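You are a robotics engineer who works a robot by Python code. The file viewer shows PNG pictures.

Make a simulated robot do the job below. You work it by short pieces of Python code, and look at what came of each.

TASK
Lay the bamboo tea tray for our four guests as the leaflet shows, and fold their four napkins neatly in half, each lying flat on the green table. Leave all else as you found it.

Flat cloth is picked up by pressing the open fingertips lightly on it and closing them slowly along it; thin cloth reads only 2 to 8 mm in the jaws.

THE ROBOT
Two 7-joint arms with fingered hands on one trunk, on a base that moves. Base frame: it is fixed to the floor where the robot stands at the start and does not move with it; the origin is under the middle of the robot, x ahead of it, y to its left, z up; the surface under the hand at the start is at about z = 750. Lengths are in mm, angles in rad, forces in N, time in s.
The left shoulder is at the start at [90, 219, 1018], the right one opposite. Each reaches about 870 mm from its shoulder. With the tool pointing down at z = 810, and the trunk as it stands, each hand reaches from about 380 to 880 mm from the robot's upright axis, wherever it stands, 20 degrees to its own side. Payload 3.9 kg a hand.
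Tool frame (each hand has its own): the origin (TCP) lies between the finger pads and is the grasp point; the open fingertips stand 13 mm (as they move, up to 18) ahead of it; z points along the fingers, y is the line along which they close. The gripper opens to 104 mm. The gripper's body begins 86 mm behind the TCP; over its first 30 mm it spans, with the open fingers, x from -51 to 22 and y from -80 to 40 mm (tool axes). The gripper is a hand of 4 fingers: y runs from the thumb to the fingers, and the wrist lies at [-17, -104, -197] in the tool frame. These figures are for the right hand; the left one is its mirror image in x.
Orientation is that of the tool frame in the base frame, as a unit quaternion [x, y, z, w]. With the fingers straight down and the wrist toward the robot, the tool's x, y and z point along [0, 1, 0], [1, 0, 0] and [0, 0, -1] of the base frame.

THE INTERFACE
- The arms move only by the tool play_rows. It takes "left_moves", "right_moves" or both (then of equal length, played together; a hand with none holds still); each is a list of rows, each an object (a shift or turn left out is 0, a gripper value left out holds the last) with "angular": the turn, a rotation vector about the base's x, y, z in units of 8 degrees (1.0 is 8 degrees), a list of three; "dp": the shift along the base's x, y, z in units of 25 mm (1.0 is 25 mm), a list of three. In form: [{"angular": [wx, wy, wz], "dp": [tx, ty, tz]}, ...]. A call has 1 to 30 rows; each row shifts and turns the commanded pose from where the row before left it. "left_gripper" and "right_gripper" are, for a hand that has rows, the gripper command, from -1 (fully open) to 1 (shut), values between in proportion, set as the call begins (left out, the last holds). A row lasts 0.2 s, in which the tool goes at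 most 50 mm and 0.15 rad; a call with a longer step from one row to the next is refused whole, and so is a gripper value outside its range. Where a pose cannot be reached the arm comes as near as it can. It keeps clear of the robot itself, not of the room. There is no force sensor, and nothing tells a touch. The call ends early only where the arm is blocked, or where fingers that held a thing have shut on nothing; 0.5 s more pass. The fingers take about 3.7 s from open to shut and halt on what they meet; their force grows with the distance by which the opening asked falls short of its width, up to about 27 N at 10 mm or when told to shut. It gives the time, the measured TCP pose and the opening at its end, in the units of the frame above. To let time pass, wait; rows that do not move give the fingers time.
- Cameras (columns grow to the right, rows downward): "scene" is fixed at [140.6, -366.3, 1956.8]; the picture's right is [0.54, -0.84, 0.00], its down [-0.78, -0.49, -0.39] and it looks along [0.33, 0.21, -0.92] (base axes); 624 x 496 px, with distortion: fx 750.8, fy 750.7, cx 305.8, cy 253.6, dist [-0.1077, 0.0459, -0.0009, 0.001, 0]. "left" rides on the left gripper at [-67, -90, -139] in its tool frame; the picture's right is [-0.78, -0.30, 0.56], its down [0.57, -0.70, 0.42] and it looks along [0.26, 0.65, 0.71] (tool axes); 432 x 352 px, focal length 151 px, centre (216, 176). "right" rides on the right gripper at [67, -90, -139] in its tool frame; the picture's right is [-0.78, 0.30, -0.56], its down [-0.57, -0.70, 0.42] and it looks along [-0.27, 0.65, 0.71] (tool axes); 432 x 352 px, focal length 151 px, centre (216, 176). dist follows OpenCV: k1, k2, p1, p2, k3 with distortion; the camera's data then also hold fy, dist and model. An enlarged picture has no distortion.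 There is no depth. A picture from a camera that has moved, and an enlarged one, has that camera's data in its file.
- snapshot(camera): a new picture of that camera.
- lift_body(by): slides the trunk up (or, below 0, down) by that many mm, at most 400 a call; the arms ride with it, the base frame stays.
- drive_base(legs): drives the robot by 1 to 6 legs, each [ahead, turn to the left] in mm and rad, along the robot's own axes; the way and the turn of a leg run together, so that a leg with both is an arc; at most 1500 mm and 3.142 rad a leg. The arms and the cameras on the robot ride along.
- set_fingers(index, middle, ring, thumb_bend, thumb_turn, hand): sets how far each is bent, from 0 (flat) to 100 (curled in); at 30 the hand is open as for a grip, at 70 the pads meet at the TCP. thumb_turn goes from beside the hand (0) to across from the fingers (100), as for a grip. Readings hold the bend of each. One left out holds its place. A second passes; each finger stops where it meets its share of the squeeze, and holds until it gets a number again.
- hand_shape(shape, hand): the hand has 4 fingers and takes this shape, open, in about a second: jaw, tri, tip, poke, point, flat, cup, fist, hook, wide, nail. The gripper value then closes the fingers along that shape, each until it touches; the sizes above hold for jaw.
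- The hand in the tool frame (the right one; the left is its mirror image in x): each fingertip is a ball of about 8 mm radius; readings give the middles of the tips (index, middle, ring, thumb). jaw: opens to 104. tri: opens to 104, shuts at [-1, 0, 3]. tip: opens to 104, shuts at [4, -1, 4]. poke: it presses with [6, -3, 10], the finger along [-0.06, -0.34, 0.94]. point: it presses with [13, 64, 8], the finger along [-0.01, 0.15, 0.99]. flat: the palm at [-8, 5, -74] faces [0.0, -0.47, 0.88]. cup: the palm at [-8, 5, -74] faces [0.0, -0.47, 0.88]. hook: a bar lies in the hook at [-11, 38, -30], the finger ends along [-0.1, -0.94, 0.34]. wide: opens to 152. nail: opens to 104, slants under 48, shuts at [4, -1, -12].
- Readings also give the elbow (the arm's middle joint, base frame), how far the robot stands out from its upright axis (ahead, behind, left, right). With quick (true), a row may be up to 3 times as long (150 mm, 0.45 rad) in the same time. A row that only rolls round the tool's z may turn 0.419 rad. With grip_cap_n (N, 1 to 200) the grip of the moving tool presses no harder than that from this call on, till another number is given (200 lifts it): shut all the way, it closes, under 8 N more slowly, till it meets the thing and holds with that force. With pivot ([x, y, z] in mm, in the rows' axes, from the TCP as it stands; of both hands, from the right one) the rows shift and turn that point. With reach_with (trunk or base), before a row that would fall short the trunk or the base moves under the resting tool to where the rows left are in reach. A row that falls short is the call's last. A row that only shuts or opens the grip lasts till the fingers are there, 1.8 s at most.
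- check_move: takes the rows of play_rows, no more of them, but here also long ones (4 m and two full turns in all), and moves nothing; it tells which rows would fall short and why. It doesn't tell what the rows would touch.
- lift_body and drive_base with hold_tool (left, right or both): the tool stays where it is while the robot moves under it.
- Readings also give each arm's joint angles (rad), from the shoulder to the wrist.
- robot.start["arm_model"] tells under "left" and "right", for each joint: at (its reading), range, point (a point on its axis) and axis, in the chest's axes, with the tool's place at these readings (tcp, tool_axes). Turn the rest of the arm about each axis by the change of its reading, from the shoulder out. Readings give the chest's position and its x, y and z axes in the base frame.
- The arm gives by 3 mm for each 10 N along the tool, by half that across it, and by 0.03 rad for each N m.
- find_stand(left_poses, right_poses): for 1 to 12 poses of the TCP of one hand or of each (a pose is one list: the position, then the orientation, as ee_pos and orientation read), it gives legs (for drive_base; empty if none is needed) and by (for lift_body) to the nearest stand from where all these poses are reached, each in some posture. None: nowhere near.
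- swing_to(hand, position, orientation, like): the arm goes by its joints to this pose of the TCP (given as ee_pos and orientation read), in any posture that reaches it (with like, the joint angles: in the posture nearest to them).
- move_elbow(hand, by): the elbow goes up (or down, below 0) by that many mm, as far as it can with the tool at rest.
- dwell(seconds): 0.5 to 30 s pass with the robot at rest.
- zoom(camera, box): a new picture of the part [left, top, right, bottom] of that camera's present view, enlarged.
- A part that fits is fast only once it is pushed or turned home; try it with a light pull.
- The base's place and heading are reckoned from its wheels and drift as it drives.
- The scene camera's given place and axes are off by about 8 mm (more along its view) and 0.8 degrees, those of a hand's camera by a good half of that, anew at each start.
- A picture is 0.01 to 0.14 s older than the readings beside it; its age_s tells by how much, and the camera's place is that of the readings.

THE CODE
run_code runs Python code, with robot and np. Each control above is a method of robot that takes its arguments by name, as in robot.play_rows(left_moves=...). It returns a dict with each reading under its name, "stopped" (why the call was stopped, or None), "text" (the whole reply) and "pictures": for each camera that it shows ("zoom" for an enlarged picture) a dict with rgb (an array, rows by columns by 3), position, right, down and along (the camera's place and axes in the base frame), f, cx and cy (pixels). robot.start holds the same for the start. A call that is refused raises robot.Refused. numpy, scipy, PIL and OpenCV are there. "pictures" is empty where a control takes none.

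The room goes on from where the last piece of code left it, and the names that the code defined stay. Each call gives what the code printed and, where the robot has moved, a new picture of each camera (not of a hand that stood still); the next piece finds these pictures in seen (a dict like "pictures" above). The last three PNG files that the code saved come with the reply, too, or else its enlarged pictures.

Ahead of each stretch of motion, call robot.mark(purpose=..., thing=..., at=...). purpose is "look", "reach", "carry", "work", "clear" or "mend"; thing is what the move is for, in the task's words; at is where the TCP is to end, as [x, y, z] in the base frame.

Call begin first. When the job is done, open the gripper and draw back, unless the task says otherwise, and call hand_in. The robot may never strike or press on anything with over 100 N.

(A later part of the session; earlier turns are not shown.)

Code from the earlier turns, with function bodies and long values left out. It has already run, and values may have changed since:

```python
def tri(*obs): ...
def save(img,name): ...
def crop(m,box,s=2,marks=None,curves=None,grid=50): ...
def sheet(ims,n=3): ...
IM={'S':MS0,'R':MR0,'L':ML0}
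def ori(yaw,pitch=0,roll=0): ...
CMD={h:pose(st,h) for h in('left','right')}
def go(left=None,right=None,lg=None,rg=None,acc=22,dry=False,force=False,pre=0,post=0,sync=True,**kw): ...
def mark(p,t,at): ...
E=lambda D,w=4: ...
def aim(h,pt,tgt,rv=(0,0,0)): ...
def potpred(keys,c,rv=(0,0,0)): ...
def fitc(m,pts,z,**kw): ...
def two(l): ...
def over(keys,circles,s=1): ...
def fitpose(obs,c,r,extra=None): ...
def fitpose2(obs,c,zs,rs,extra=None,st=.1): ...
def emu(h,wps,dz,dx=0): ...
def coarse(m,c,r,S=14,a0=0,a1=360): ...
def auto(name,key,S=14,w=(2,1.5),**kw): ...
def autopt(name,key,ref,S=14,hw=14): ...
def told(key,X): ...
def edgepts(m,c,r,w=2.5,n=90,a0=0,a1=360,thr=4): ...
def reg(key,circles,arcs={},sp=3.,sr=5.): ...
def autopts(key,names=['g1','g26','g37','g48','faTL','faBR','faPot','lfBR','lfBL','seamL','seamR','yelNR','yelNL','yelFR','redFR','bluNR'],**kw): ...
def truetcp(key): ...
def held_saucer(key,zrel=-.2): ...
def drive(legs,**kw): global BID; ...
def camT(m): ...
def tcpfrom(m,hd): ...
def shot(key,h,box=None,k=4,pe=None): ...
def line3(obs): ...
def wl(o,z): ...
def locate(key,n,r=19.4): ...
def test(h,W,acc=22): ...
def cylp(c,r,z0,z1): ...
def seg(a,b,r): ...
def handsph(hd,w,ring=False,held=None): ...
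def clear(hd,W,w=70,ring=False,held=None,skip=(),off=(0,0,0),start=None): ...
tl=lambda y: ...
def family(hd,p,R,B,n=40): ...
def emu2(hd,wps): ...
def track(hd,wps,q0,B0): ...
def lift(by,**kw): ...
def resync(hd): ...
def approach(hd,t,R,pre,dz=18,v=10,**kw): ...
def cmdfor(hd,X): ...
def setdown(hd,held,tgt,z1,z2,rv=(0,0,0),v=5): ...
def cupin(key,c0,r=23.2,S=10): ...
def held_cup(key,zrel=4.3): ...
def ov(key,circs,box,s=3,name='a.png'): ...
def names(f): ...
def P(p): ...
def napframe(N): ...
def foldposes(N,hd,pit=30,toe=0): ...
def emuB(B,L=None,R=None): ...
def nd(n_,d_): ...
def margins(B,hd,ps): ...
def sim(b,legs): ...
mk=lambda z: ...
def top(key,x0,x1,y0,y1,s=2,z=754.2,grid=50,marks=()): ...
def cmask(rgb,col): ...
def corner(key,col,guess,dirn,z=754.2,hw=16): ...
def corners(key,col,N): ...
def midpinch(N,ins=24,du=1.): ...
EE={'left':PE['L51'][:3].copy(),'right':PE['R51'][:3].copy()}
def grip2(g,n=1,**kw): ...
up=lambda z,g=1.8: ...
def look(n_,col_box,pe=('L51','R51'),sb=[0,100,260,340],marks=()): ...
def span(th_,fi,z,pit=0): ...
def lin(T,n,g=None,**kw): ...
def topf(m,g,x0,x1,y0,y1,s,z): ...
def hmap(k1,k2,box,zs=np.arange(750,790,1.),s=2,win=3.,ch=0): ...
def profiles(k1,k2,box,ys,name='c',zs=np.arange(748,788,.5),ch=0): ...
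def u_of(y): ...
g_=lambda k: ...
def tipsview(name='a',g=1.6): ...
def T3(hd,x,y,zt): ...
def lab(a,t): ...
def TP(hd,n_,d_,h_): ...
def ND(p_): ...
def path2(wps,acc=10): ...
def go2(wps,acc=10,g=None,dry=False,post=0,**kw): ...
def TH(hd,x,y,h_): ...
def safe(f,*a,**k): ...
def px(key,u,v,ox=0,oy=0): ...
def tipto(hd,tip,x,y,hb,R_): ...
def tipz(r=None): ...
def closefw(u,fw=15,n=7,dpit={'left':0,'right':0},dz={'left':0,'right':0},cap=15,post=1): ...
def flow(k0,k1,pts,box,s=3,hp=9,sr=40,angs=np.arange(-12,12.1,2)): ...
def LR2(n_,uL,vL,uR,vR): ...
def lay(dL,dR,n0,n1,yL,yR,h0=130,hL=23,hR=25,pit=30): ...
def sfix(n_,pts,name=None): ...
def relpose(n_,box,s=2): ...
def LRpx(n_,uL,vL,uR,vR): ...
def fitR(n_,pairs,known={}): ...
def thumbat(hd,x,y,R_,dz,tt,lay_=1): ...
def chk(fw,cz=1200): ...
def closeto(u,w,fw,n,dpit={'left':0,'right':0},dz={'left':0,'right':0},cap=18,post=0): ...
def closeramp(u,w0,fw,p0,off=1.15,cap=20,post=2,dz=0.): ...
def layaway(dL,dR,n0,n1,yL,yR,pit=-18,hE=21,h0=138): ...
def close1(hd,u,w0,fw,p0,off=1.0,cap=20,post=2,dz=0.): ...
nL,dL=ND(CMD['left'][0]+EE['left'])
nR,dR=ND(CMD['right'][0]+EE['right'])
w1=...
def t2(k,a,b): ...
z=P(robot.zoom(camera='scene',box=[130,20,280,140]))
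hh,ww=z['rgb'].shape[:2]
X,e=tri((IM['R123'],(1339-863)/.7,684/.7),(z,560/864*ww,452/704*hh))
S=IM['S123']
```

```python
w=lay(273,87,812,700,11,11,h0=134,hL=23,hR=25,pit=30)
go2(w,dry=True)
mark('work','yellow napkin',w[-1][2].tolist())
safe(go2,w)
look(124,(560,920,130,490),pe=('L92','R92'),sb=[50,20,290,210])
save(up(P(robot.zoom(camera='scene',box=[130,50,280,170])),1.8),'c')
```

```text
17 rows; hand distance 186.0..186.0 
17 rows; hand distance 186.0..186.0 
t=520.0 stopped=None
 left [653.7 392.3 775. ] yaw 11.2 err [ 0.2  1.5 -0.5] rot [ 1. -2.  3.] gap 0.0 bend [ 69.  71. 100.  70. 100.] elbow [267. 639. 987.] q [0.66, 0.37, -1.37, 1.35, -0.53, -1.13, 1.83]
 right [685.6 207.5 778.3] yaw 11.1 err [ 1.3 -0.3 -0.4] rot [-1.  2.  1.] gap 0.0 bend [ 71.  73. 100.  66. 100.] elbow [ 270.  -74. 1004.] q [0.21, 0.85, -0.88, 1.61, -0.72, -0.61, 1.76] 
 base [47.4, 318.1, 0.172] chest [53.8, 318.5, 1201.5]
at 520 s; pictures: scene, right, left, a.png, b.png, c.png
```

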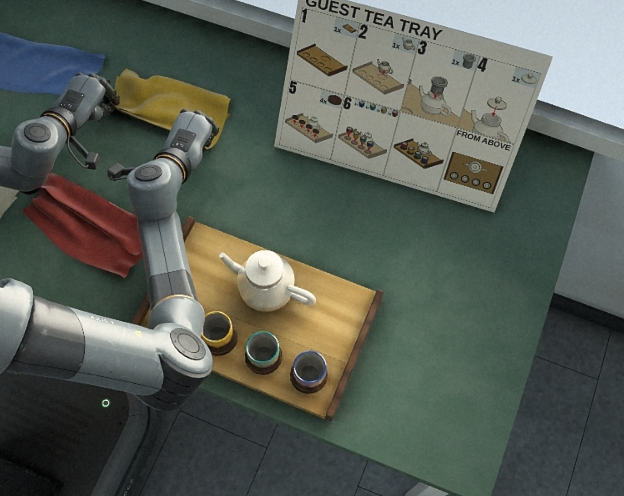

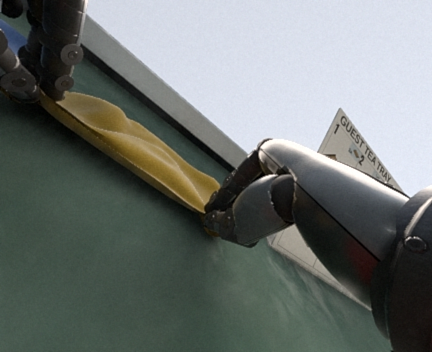

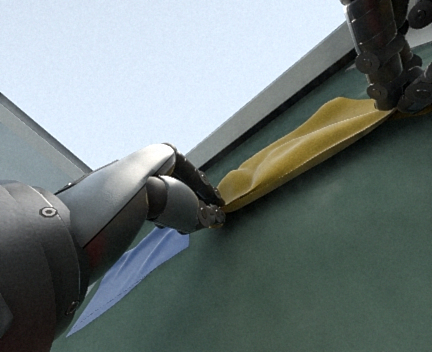

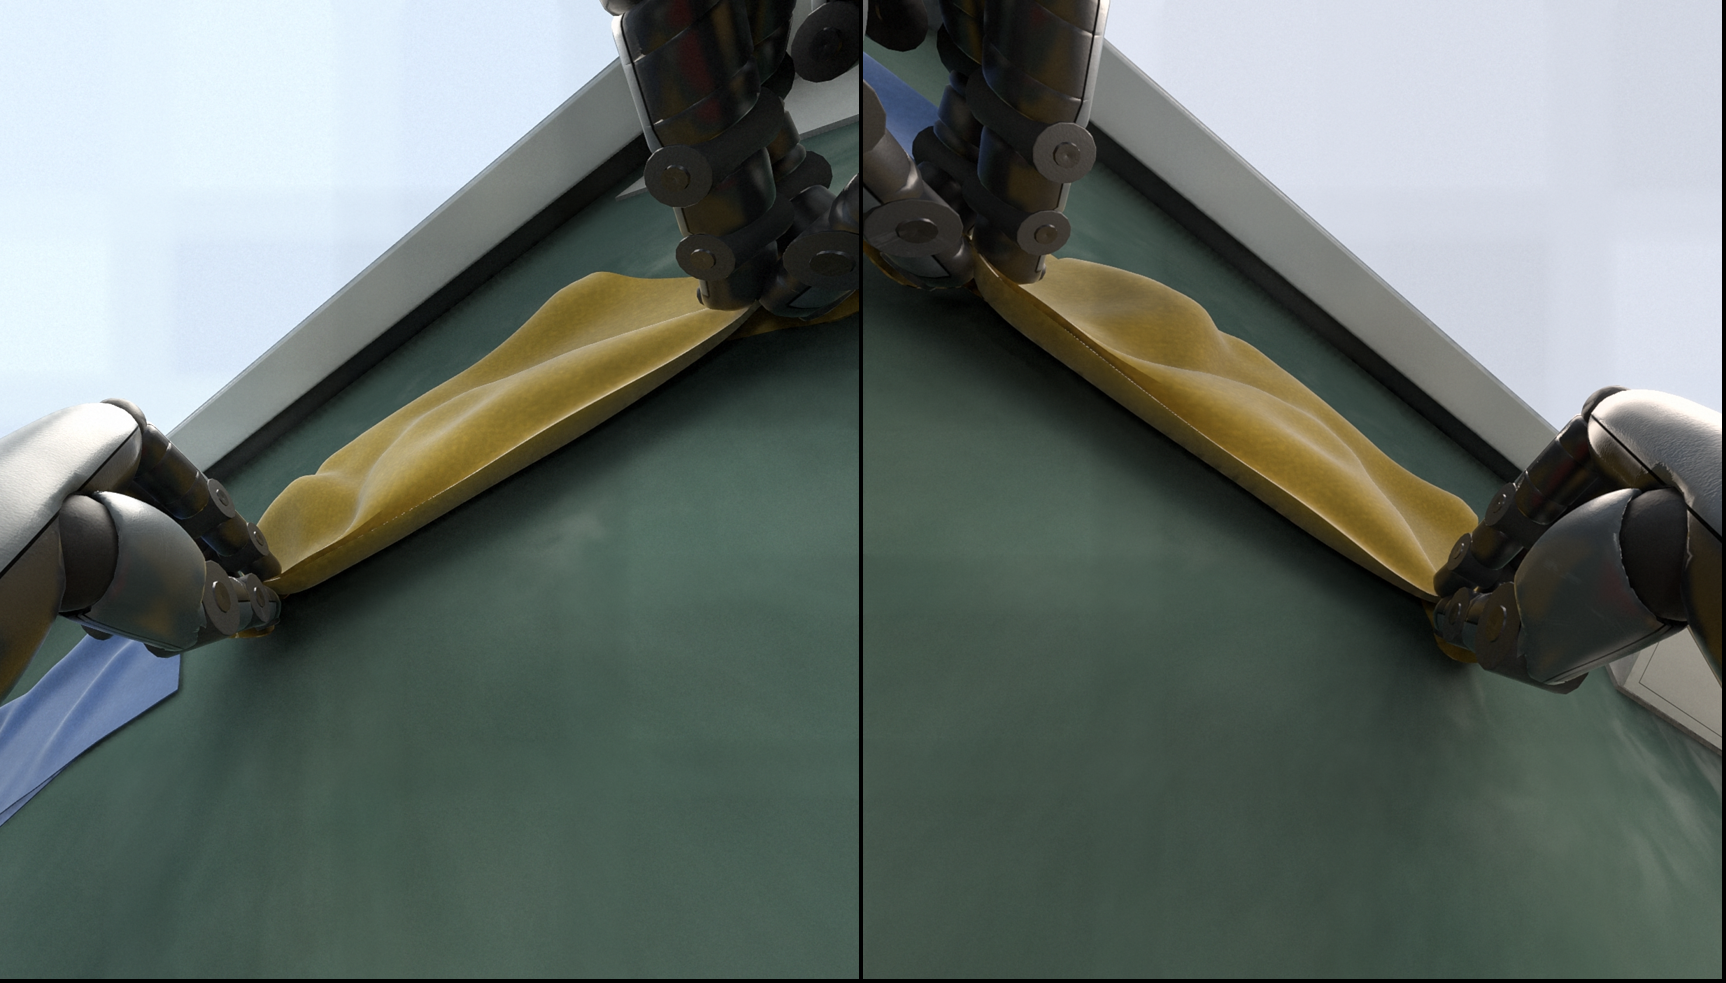

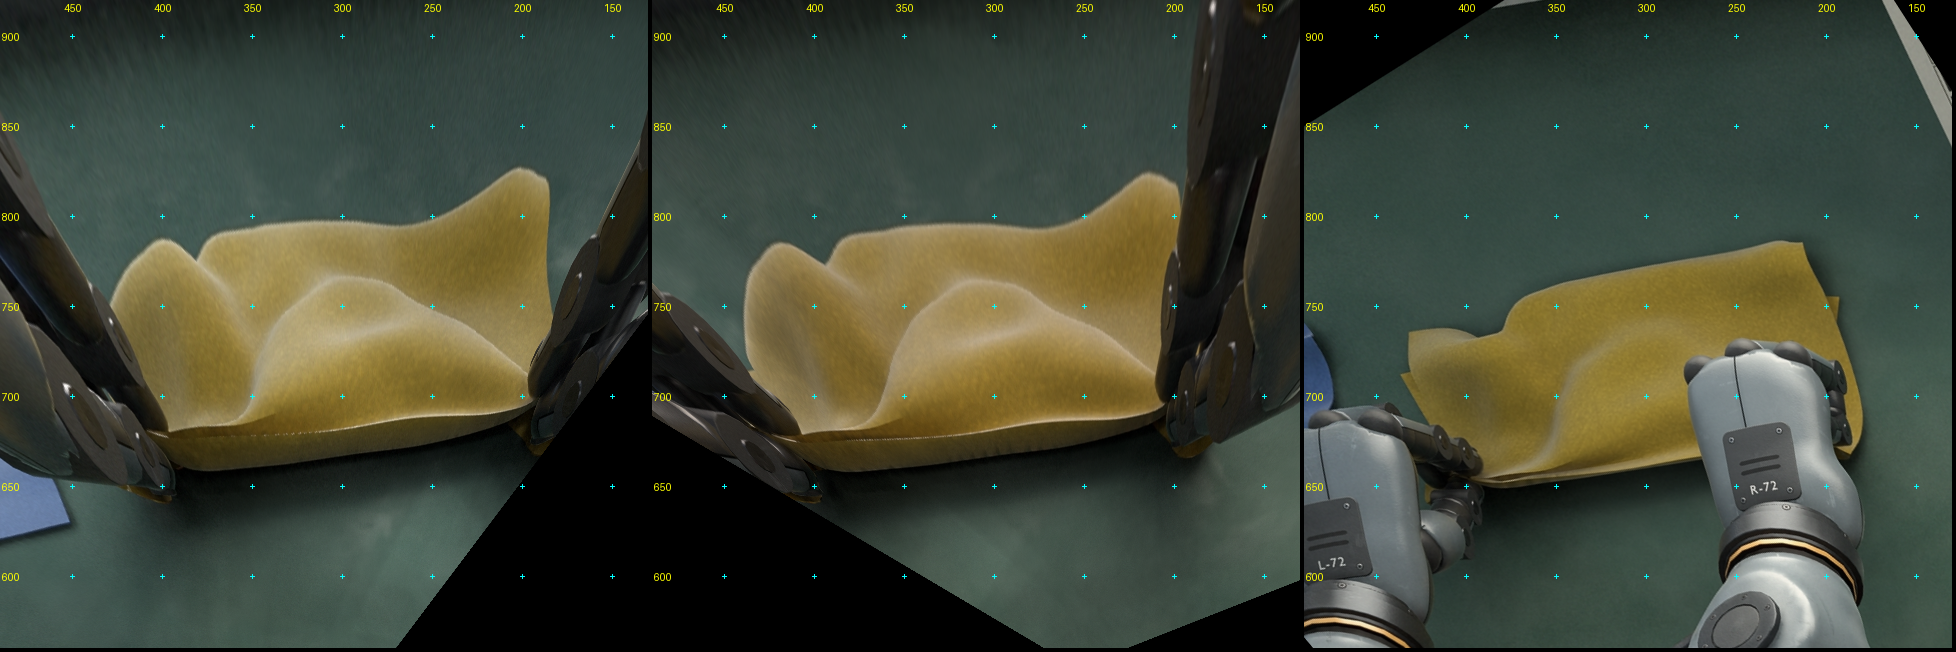

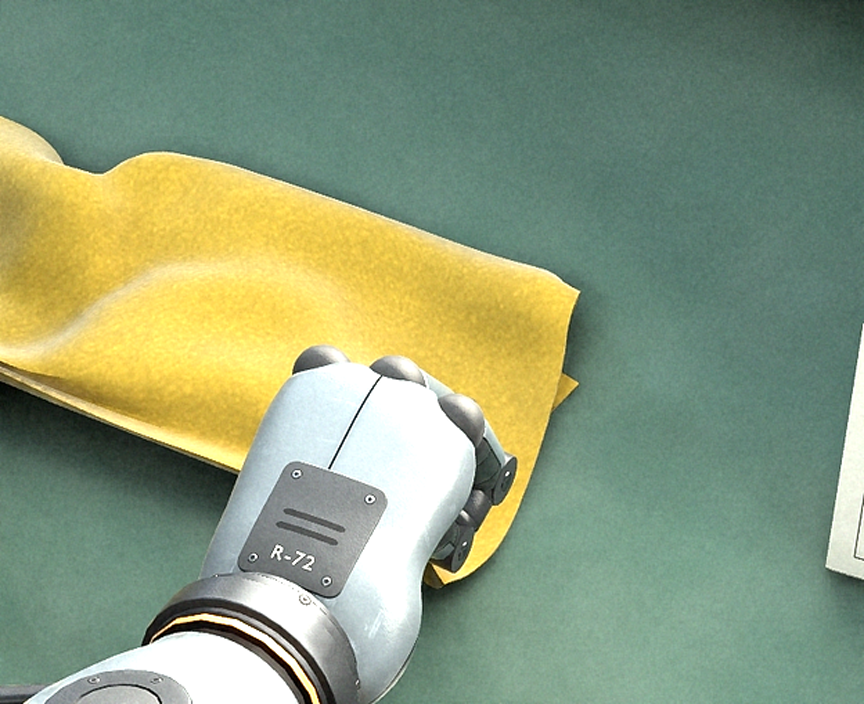

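```python
zs=[P(robot.zoom(camera='scene',box=[195,85,255,133])),P(robot.zoom(camera='scene',box=[100,58,160,106])),P(robot.zoom(camera='right',box=[60,75,150,148])),P(robot.zoom(camera='left',box=[300,80,390,153]))]
save(sheet([up(q,1.8) for q in zs],2),'c')
```

```text
at 520 s; pictures: c.png
```

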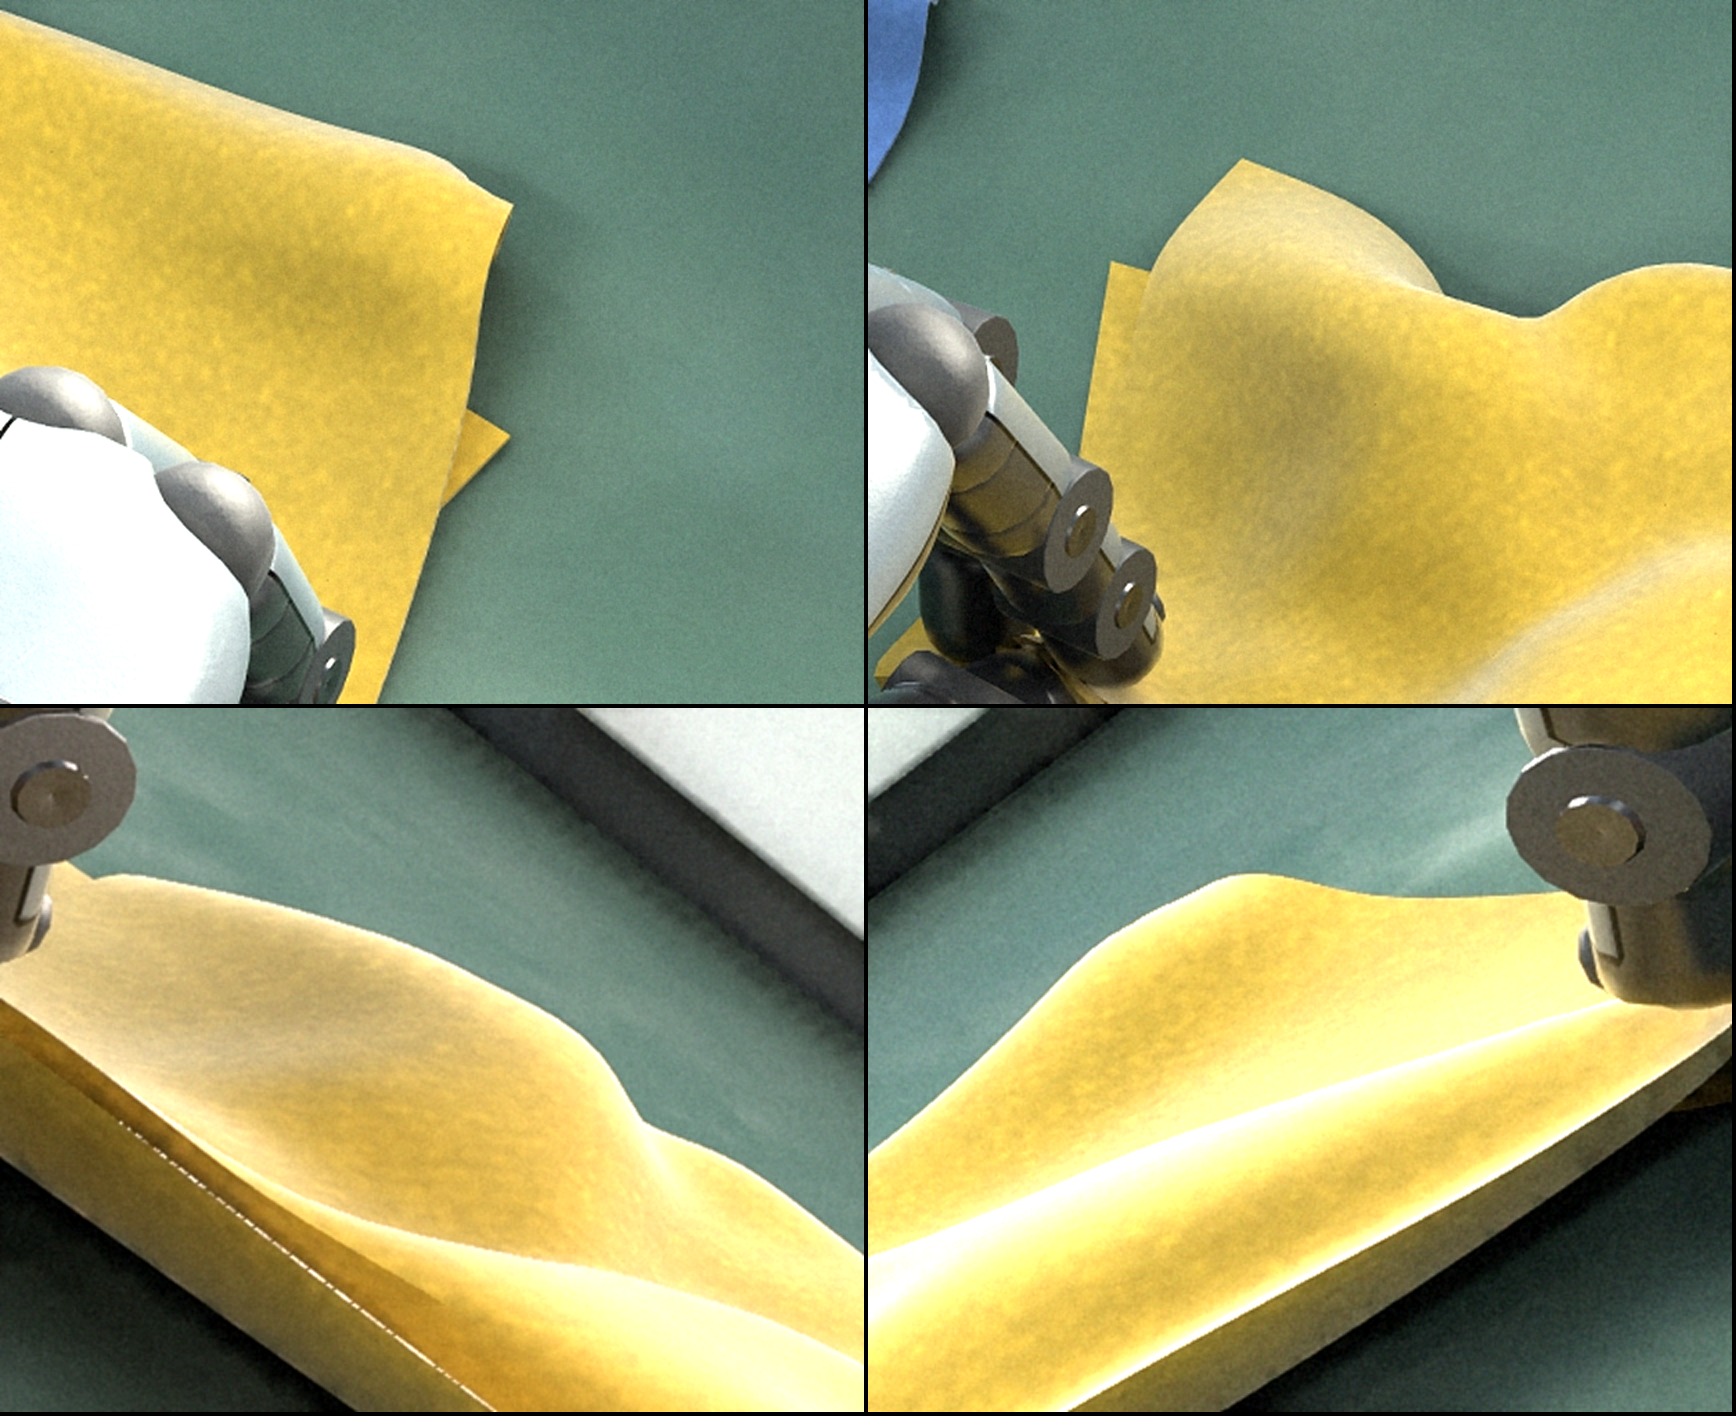

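```python
w=[(TP('left',696,273,80),ori(11,16),TP('right',696,87,80),ori(11,16),14,15),(TP('left',690,273,162),ori(11,0),TP('right',690,87,162),ori(11,0),16,0)]
go2(w,dry=True)
mark('mend','yellow napkin',w[-1][2].tolist())
safe(go2,w)
look(125,(480,840,130,490),pe=('L92','R92'),sb=[50,20,290,210])
save(up(P(robot.zoom(camera='scene',box=[110,50,260,170])),1.8),'c')
```

```text
11 rows; hand distance 186.0..186.0 
11 rows; hand distance 186.0..186.0 
t=522.8 stopped=None
 left [644.  390.1 913.8] yaw 10.9 err [ 0.4  1.  -0.7] rot [-1. -2. -2.] gap 0.0 bend [ 69.  71. 100.  70. 100.] elbow [ 317.  649. 1040.] q [0.86, 0.41, -1.02, 1.72, 0.34, -1.52, 1.25]
 right [675.2 206.9 915.2] yaw 11.2 err [ 0.8  0.8 -0.5] rot [-3. -0.  3.] gap 0.0 bend [ 71.  73. 100.  66. 100.] elbow [ 355. -101. 1136.] q [0.72, 1.2, -0.97, 2.04, 0.67, -1.08, 1.11] 
 base [47.4, 318.1, 0.172] chest [53.9, 318.5, 1201.3]
at 531 s; pictures: scene, right, left, a.png, b.png, c.png
```

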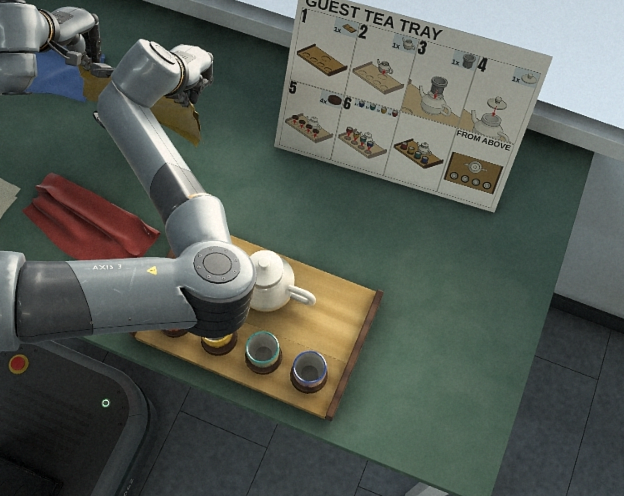

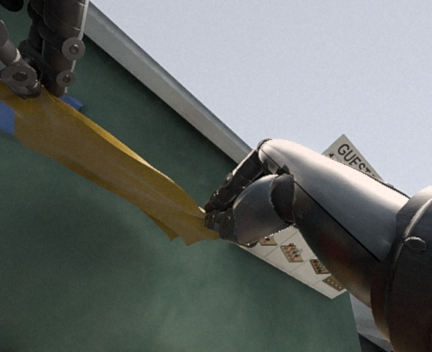

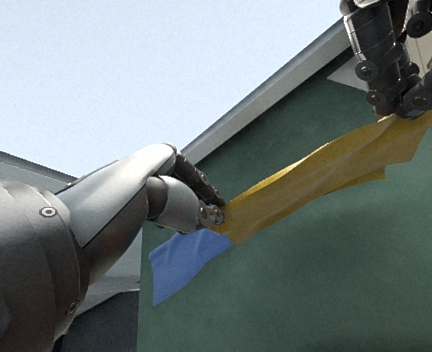

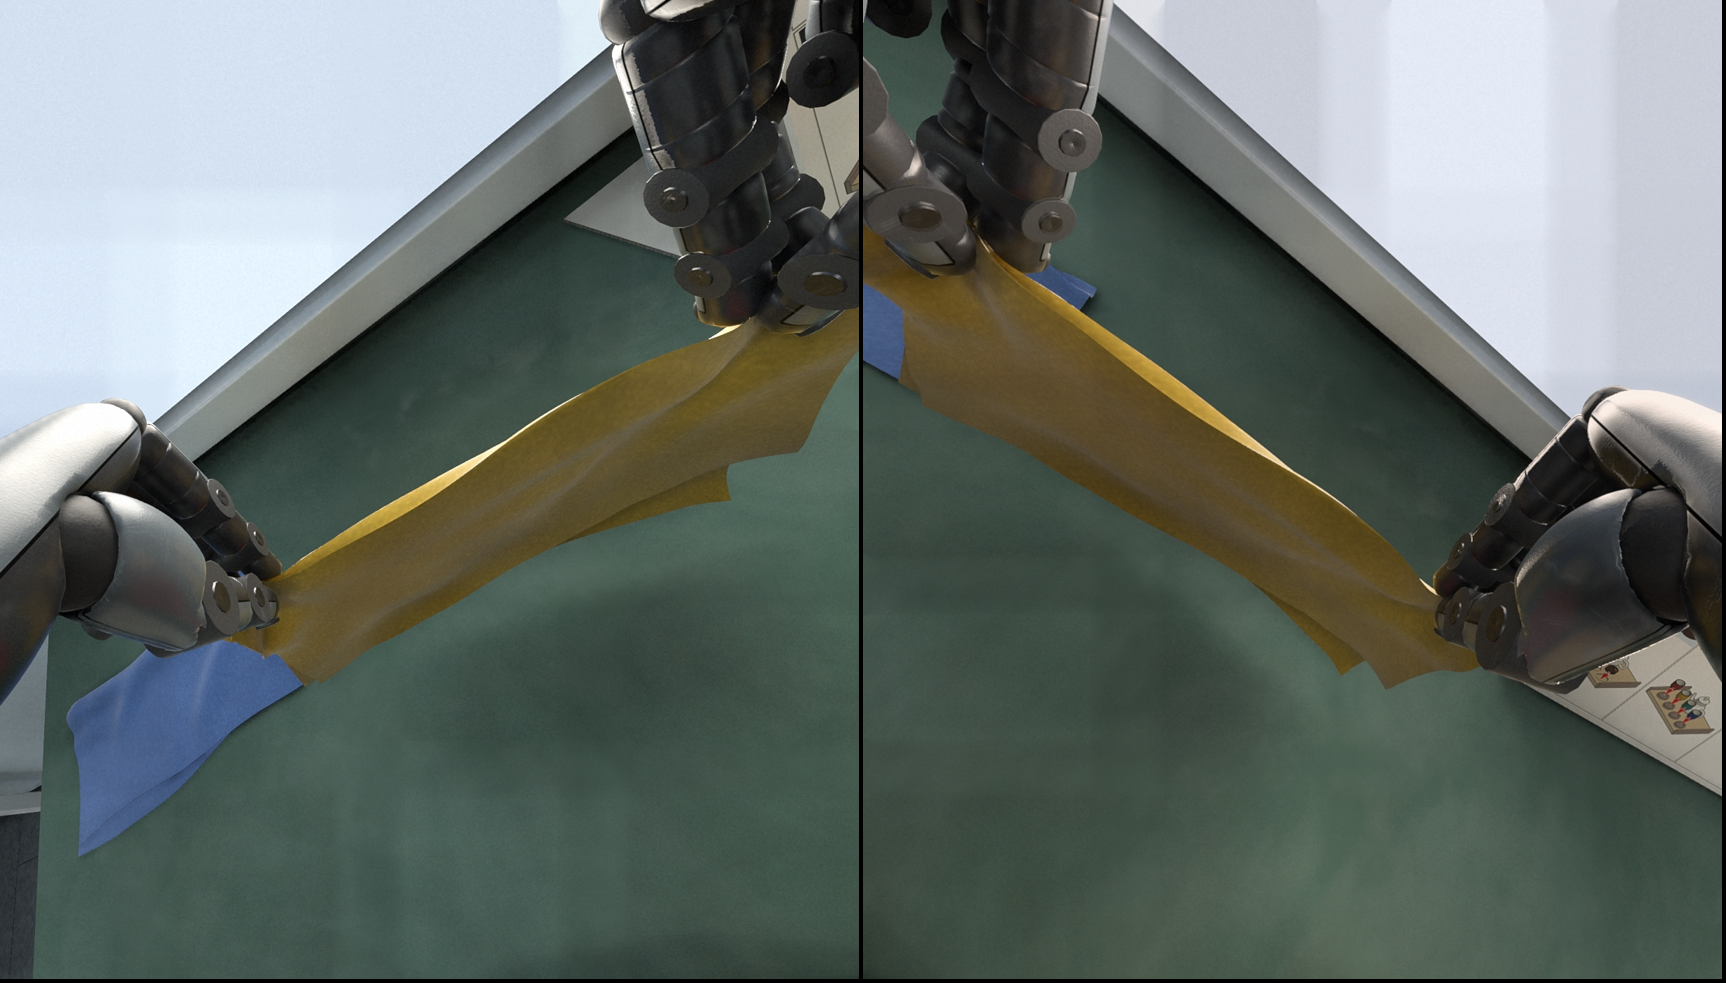

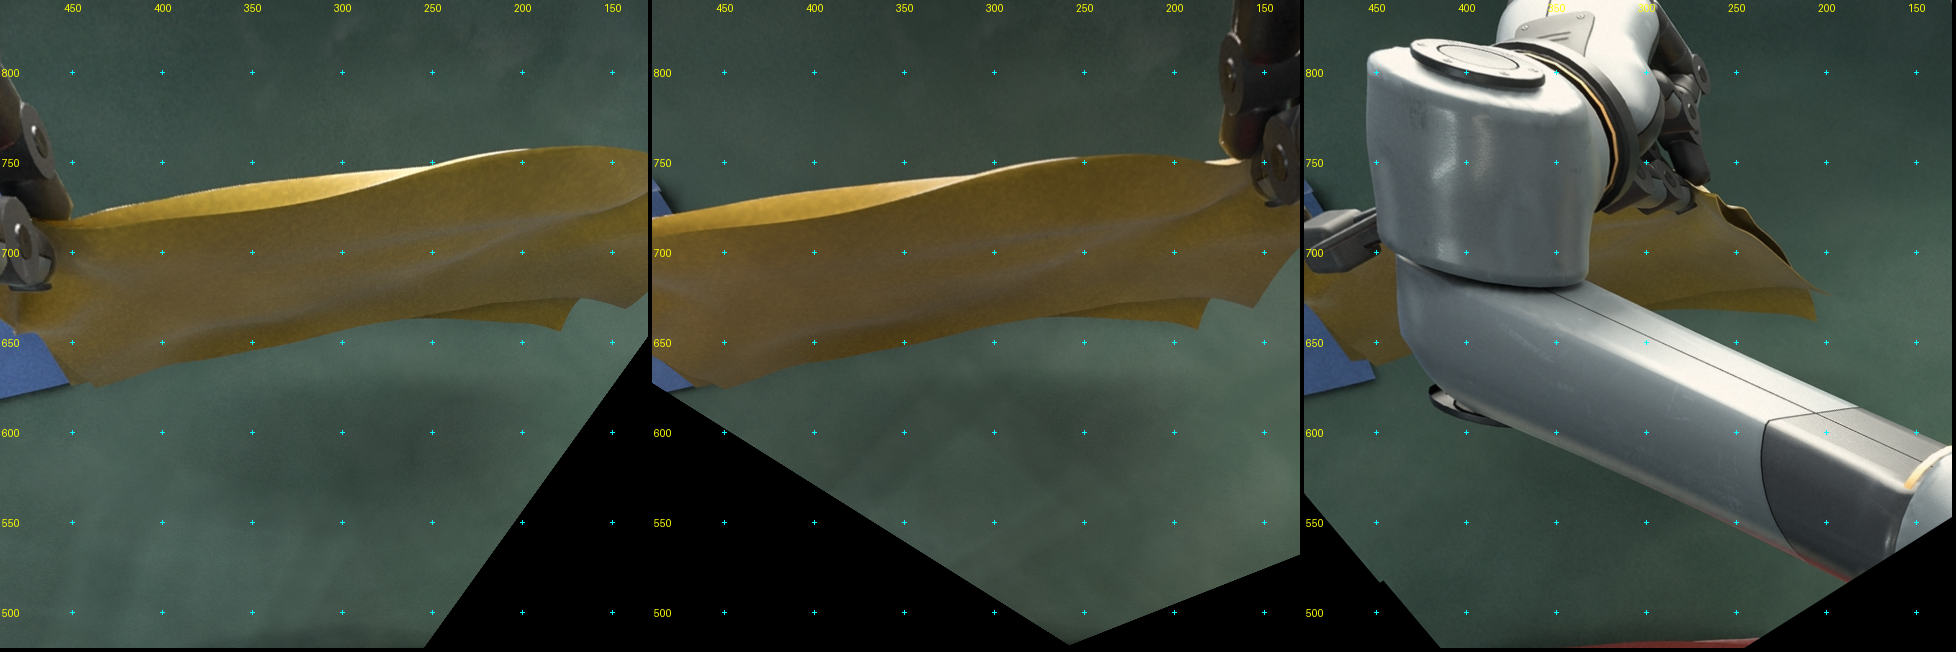

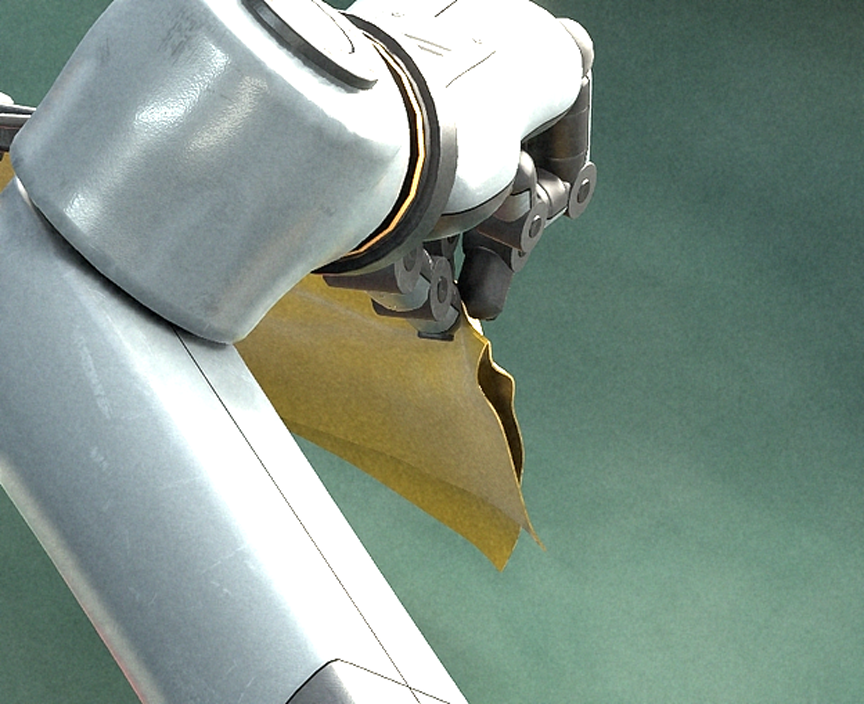

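```python
def layaway2(dL,dR,n0,n1,yL,yR,pit=-10,hE=21,h0=138):
    f=lambda a:n0+(n1-n0)*a
    return [(TP('left',f(0),dL,h0),ori(yL,-2),TP('right',f(0),dR,h0),ori(yR,-2),14,10),
            (TP('left',f(.4),dL,104),ori(yL,pit*.5),TP('right',f(.4),dR,104),ori(yR,pit*.5),14,12),
            (TP('left',f(.76),dL,54),ori(yL,pit*.8),TP('right',f(.76),dR,54),ori(yR,pit*.8),12,12),
            (TP('left',f(1),dL,hE),ori(yL,pit),TP('right',f(1),dR,hE),ori(yR,pit),9,0)]
for pit in(-14,-10,-5):
    go2(layaway2(273,87,700,828,11,11,pit),dry=True)
```

```text
18 rows; hand distance 186.0..186.0 left hand would fall short: row 15, 16, 17, 18 (row 15: the arm is stretched; short by 5.0 mm and 0.0 rad; the last pose is in reach with the trunk moved by -100.0 mm; with reach_with the robot looks for a place from which the rows are in reach)
18 rows; hand distance 186.0..186.0 left hand would fall short: row 16, 17, 18 (row 16: the arm is stretched; short by 3.0 mm and 0.0 rad; the last pose is in reach with the trunk moved by -50.0 mm; with reach_with the robot looks for a place from which the rows are in reach)
18 rows; hand distance 186.0..186.0
at 534 s; pictures: scene
```

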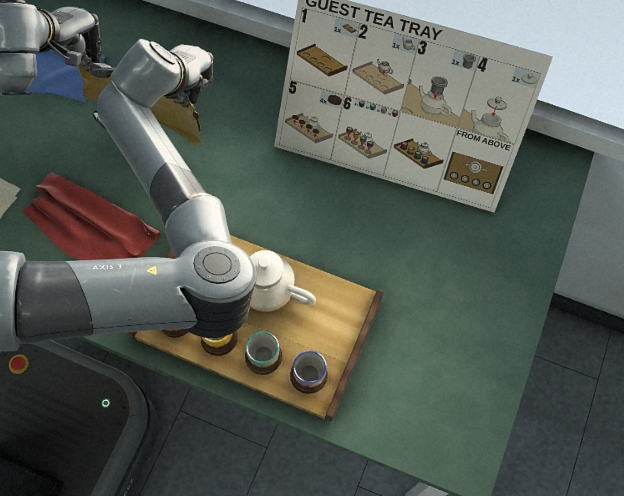

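```python
w=layaway2(273,87,700,825,11,11,-5)
mark('work','yellow napkin',w[-1][2].tolist())
safe(go2,w)
look(126,(560,920,130,490),pe=('L92','R92'),sb=[50,20,290,210])
save(up(P(robot.zoom(camera='scene',box=[130,40,280,160])),1.8),'c')
```

```text
18 rows; hand distance 186.0..186.0 
t=538.5 stopped=None
 left [777.  413.9 772.5] yaw 11.0 err [ 0.3  2.  -1. ] rot [-4. -1.  1.] gap 0.0 bend [ 69.  71. 100.  70. 100.] elbow [ 371.  495. 1110.] q [1.34, -0.05, -2.0, 0.41, 1.49, -0.66, 1.07]
 right [809.1 228.8 774.3] yaw 11.2 err [ 1.6 -0.1 -0.4] rot [ 0. -5.  4.] gap 0.0 bend [ 71.  73. 100.  66. 100.] elbow [ 425.   42. 1077.] q [0.93, 0.64, -1.15, 1.04, 0.83, -0.78, 0.75] 
 base [47.4, 318.1, 0.172] chest [54.4, 318.5, 1201.1]
at 539 s; pictures: scene, right, left, a.png, b.png, c.png
```

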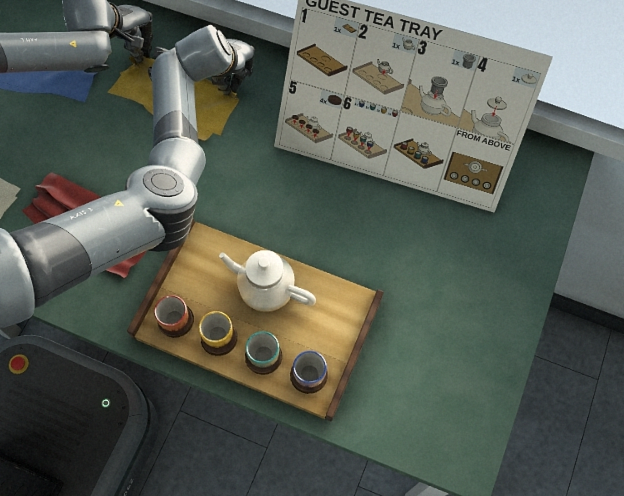

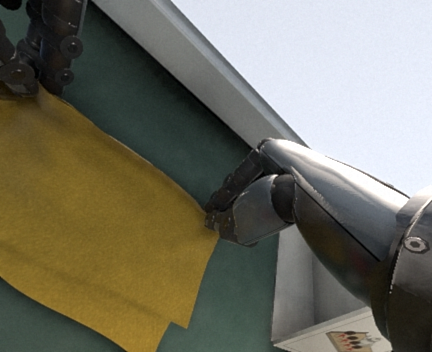

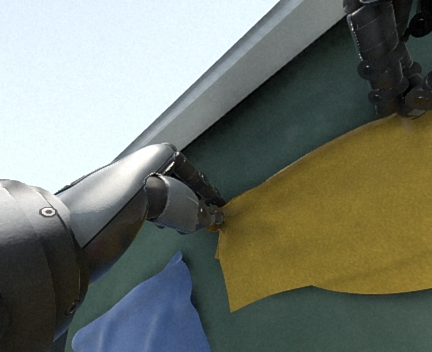

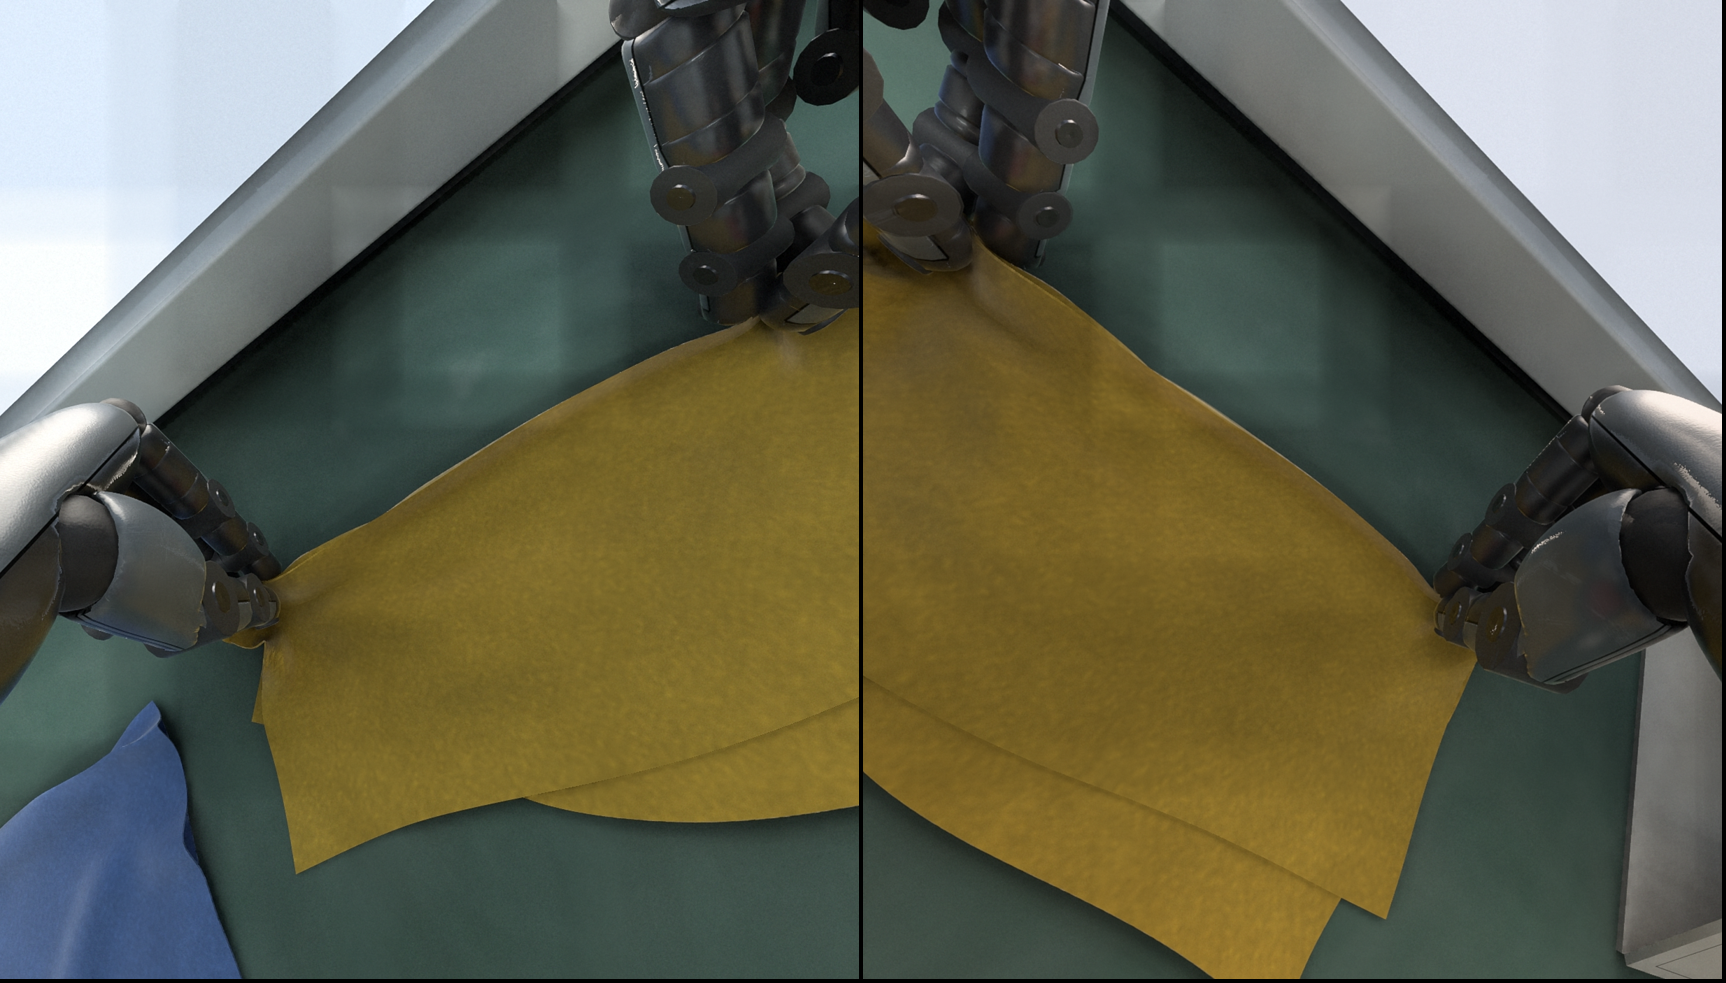

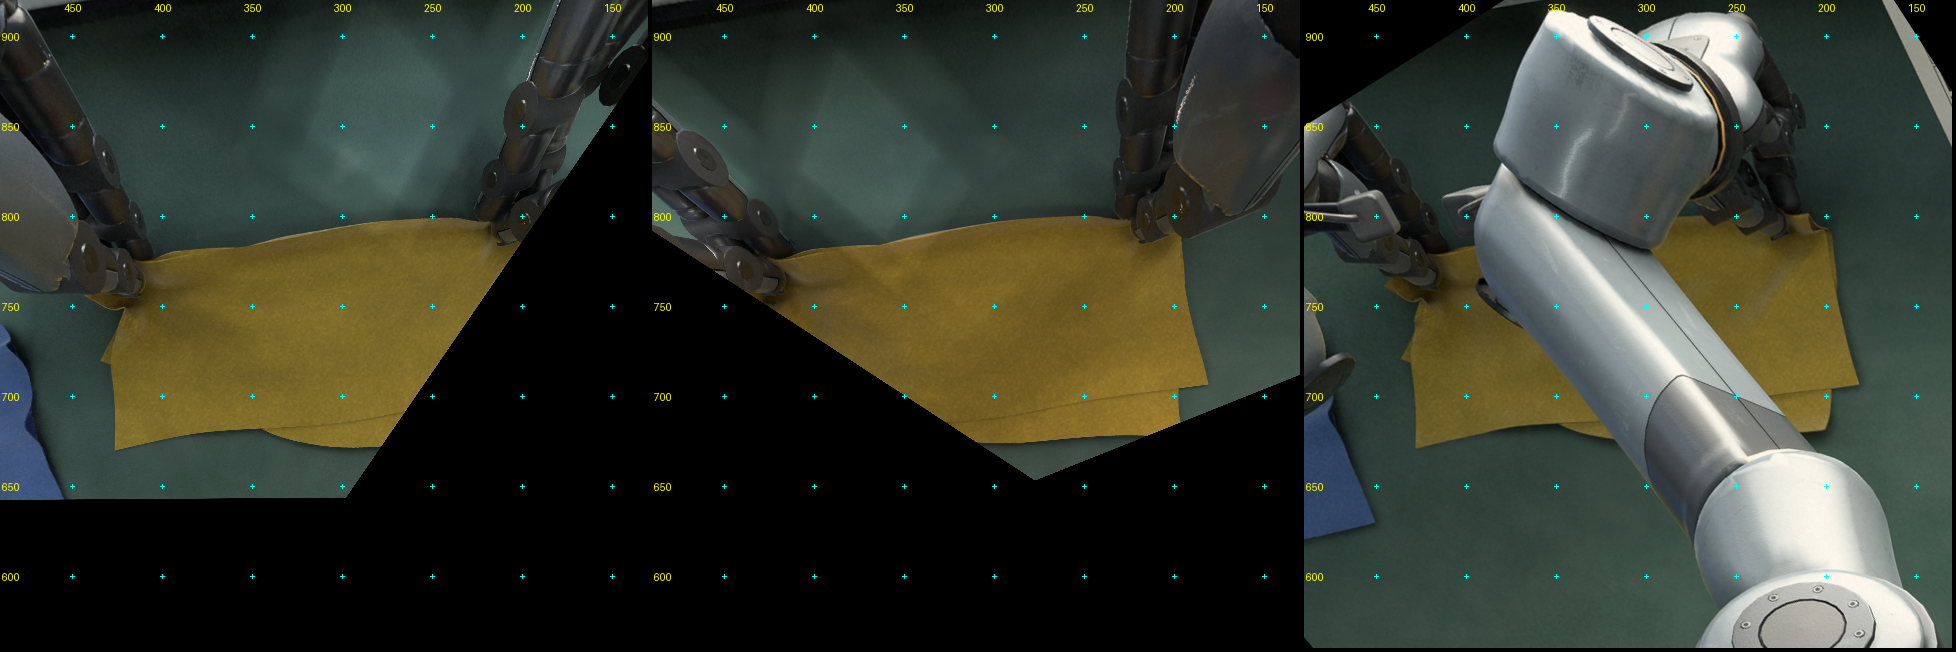

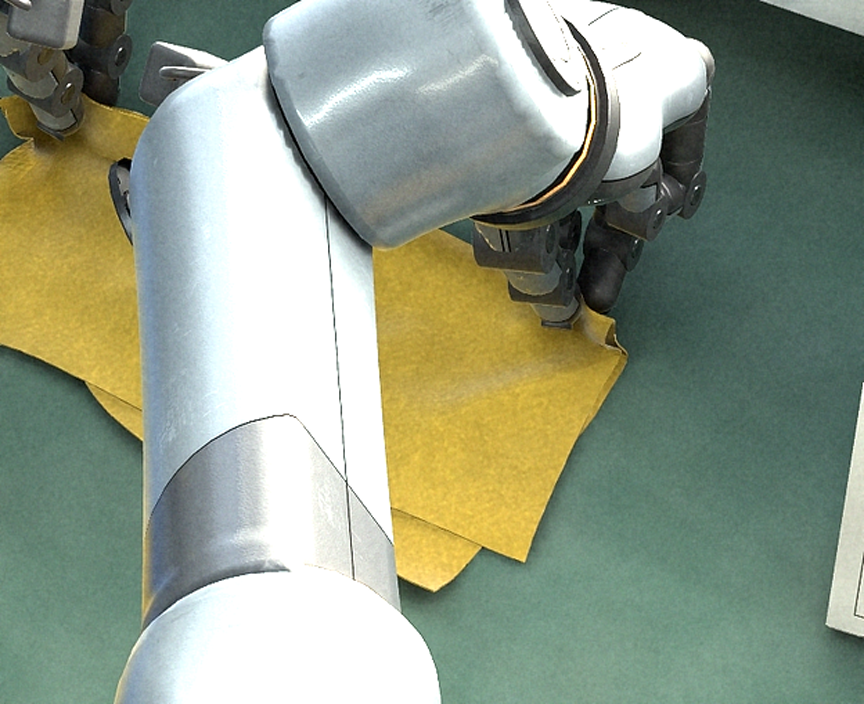

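```python
zs=[P(robot.zoom(camera='scene',box=[100,45,160,93])),P(robot.zoom(camera='left',box=[190,205,270,270])),P(robot.zoom(camera='right',box=[0,70,90,143])),P(robot.zoom(camera='left',box=[205,165,305,246]))]
save(sheet([up(q,1.8) for q in zs],2),'a')
profiles('L126','R126',(670,810,220,430),[400,385,370,355,340,320,290,250],'c',zs=np.arange(748,788,.5),ch=0)
```

```text
at 539 s; pictures: a.png, c.png
```

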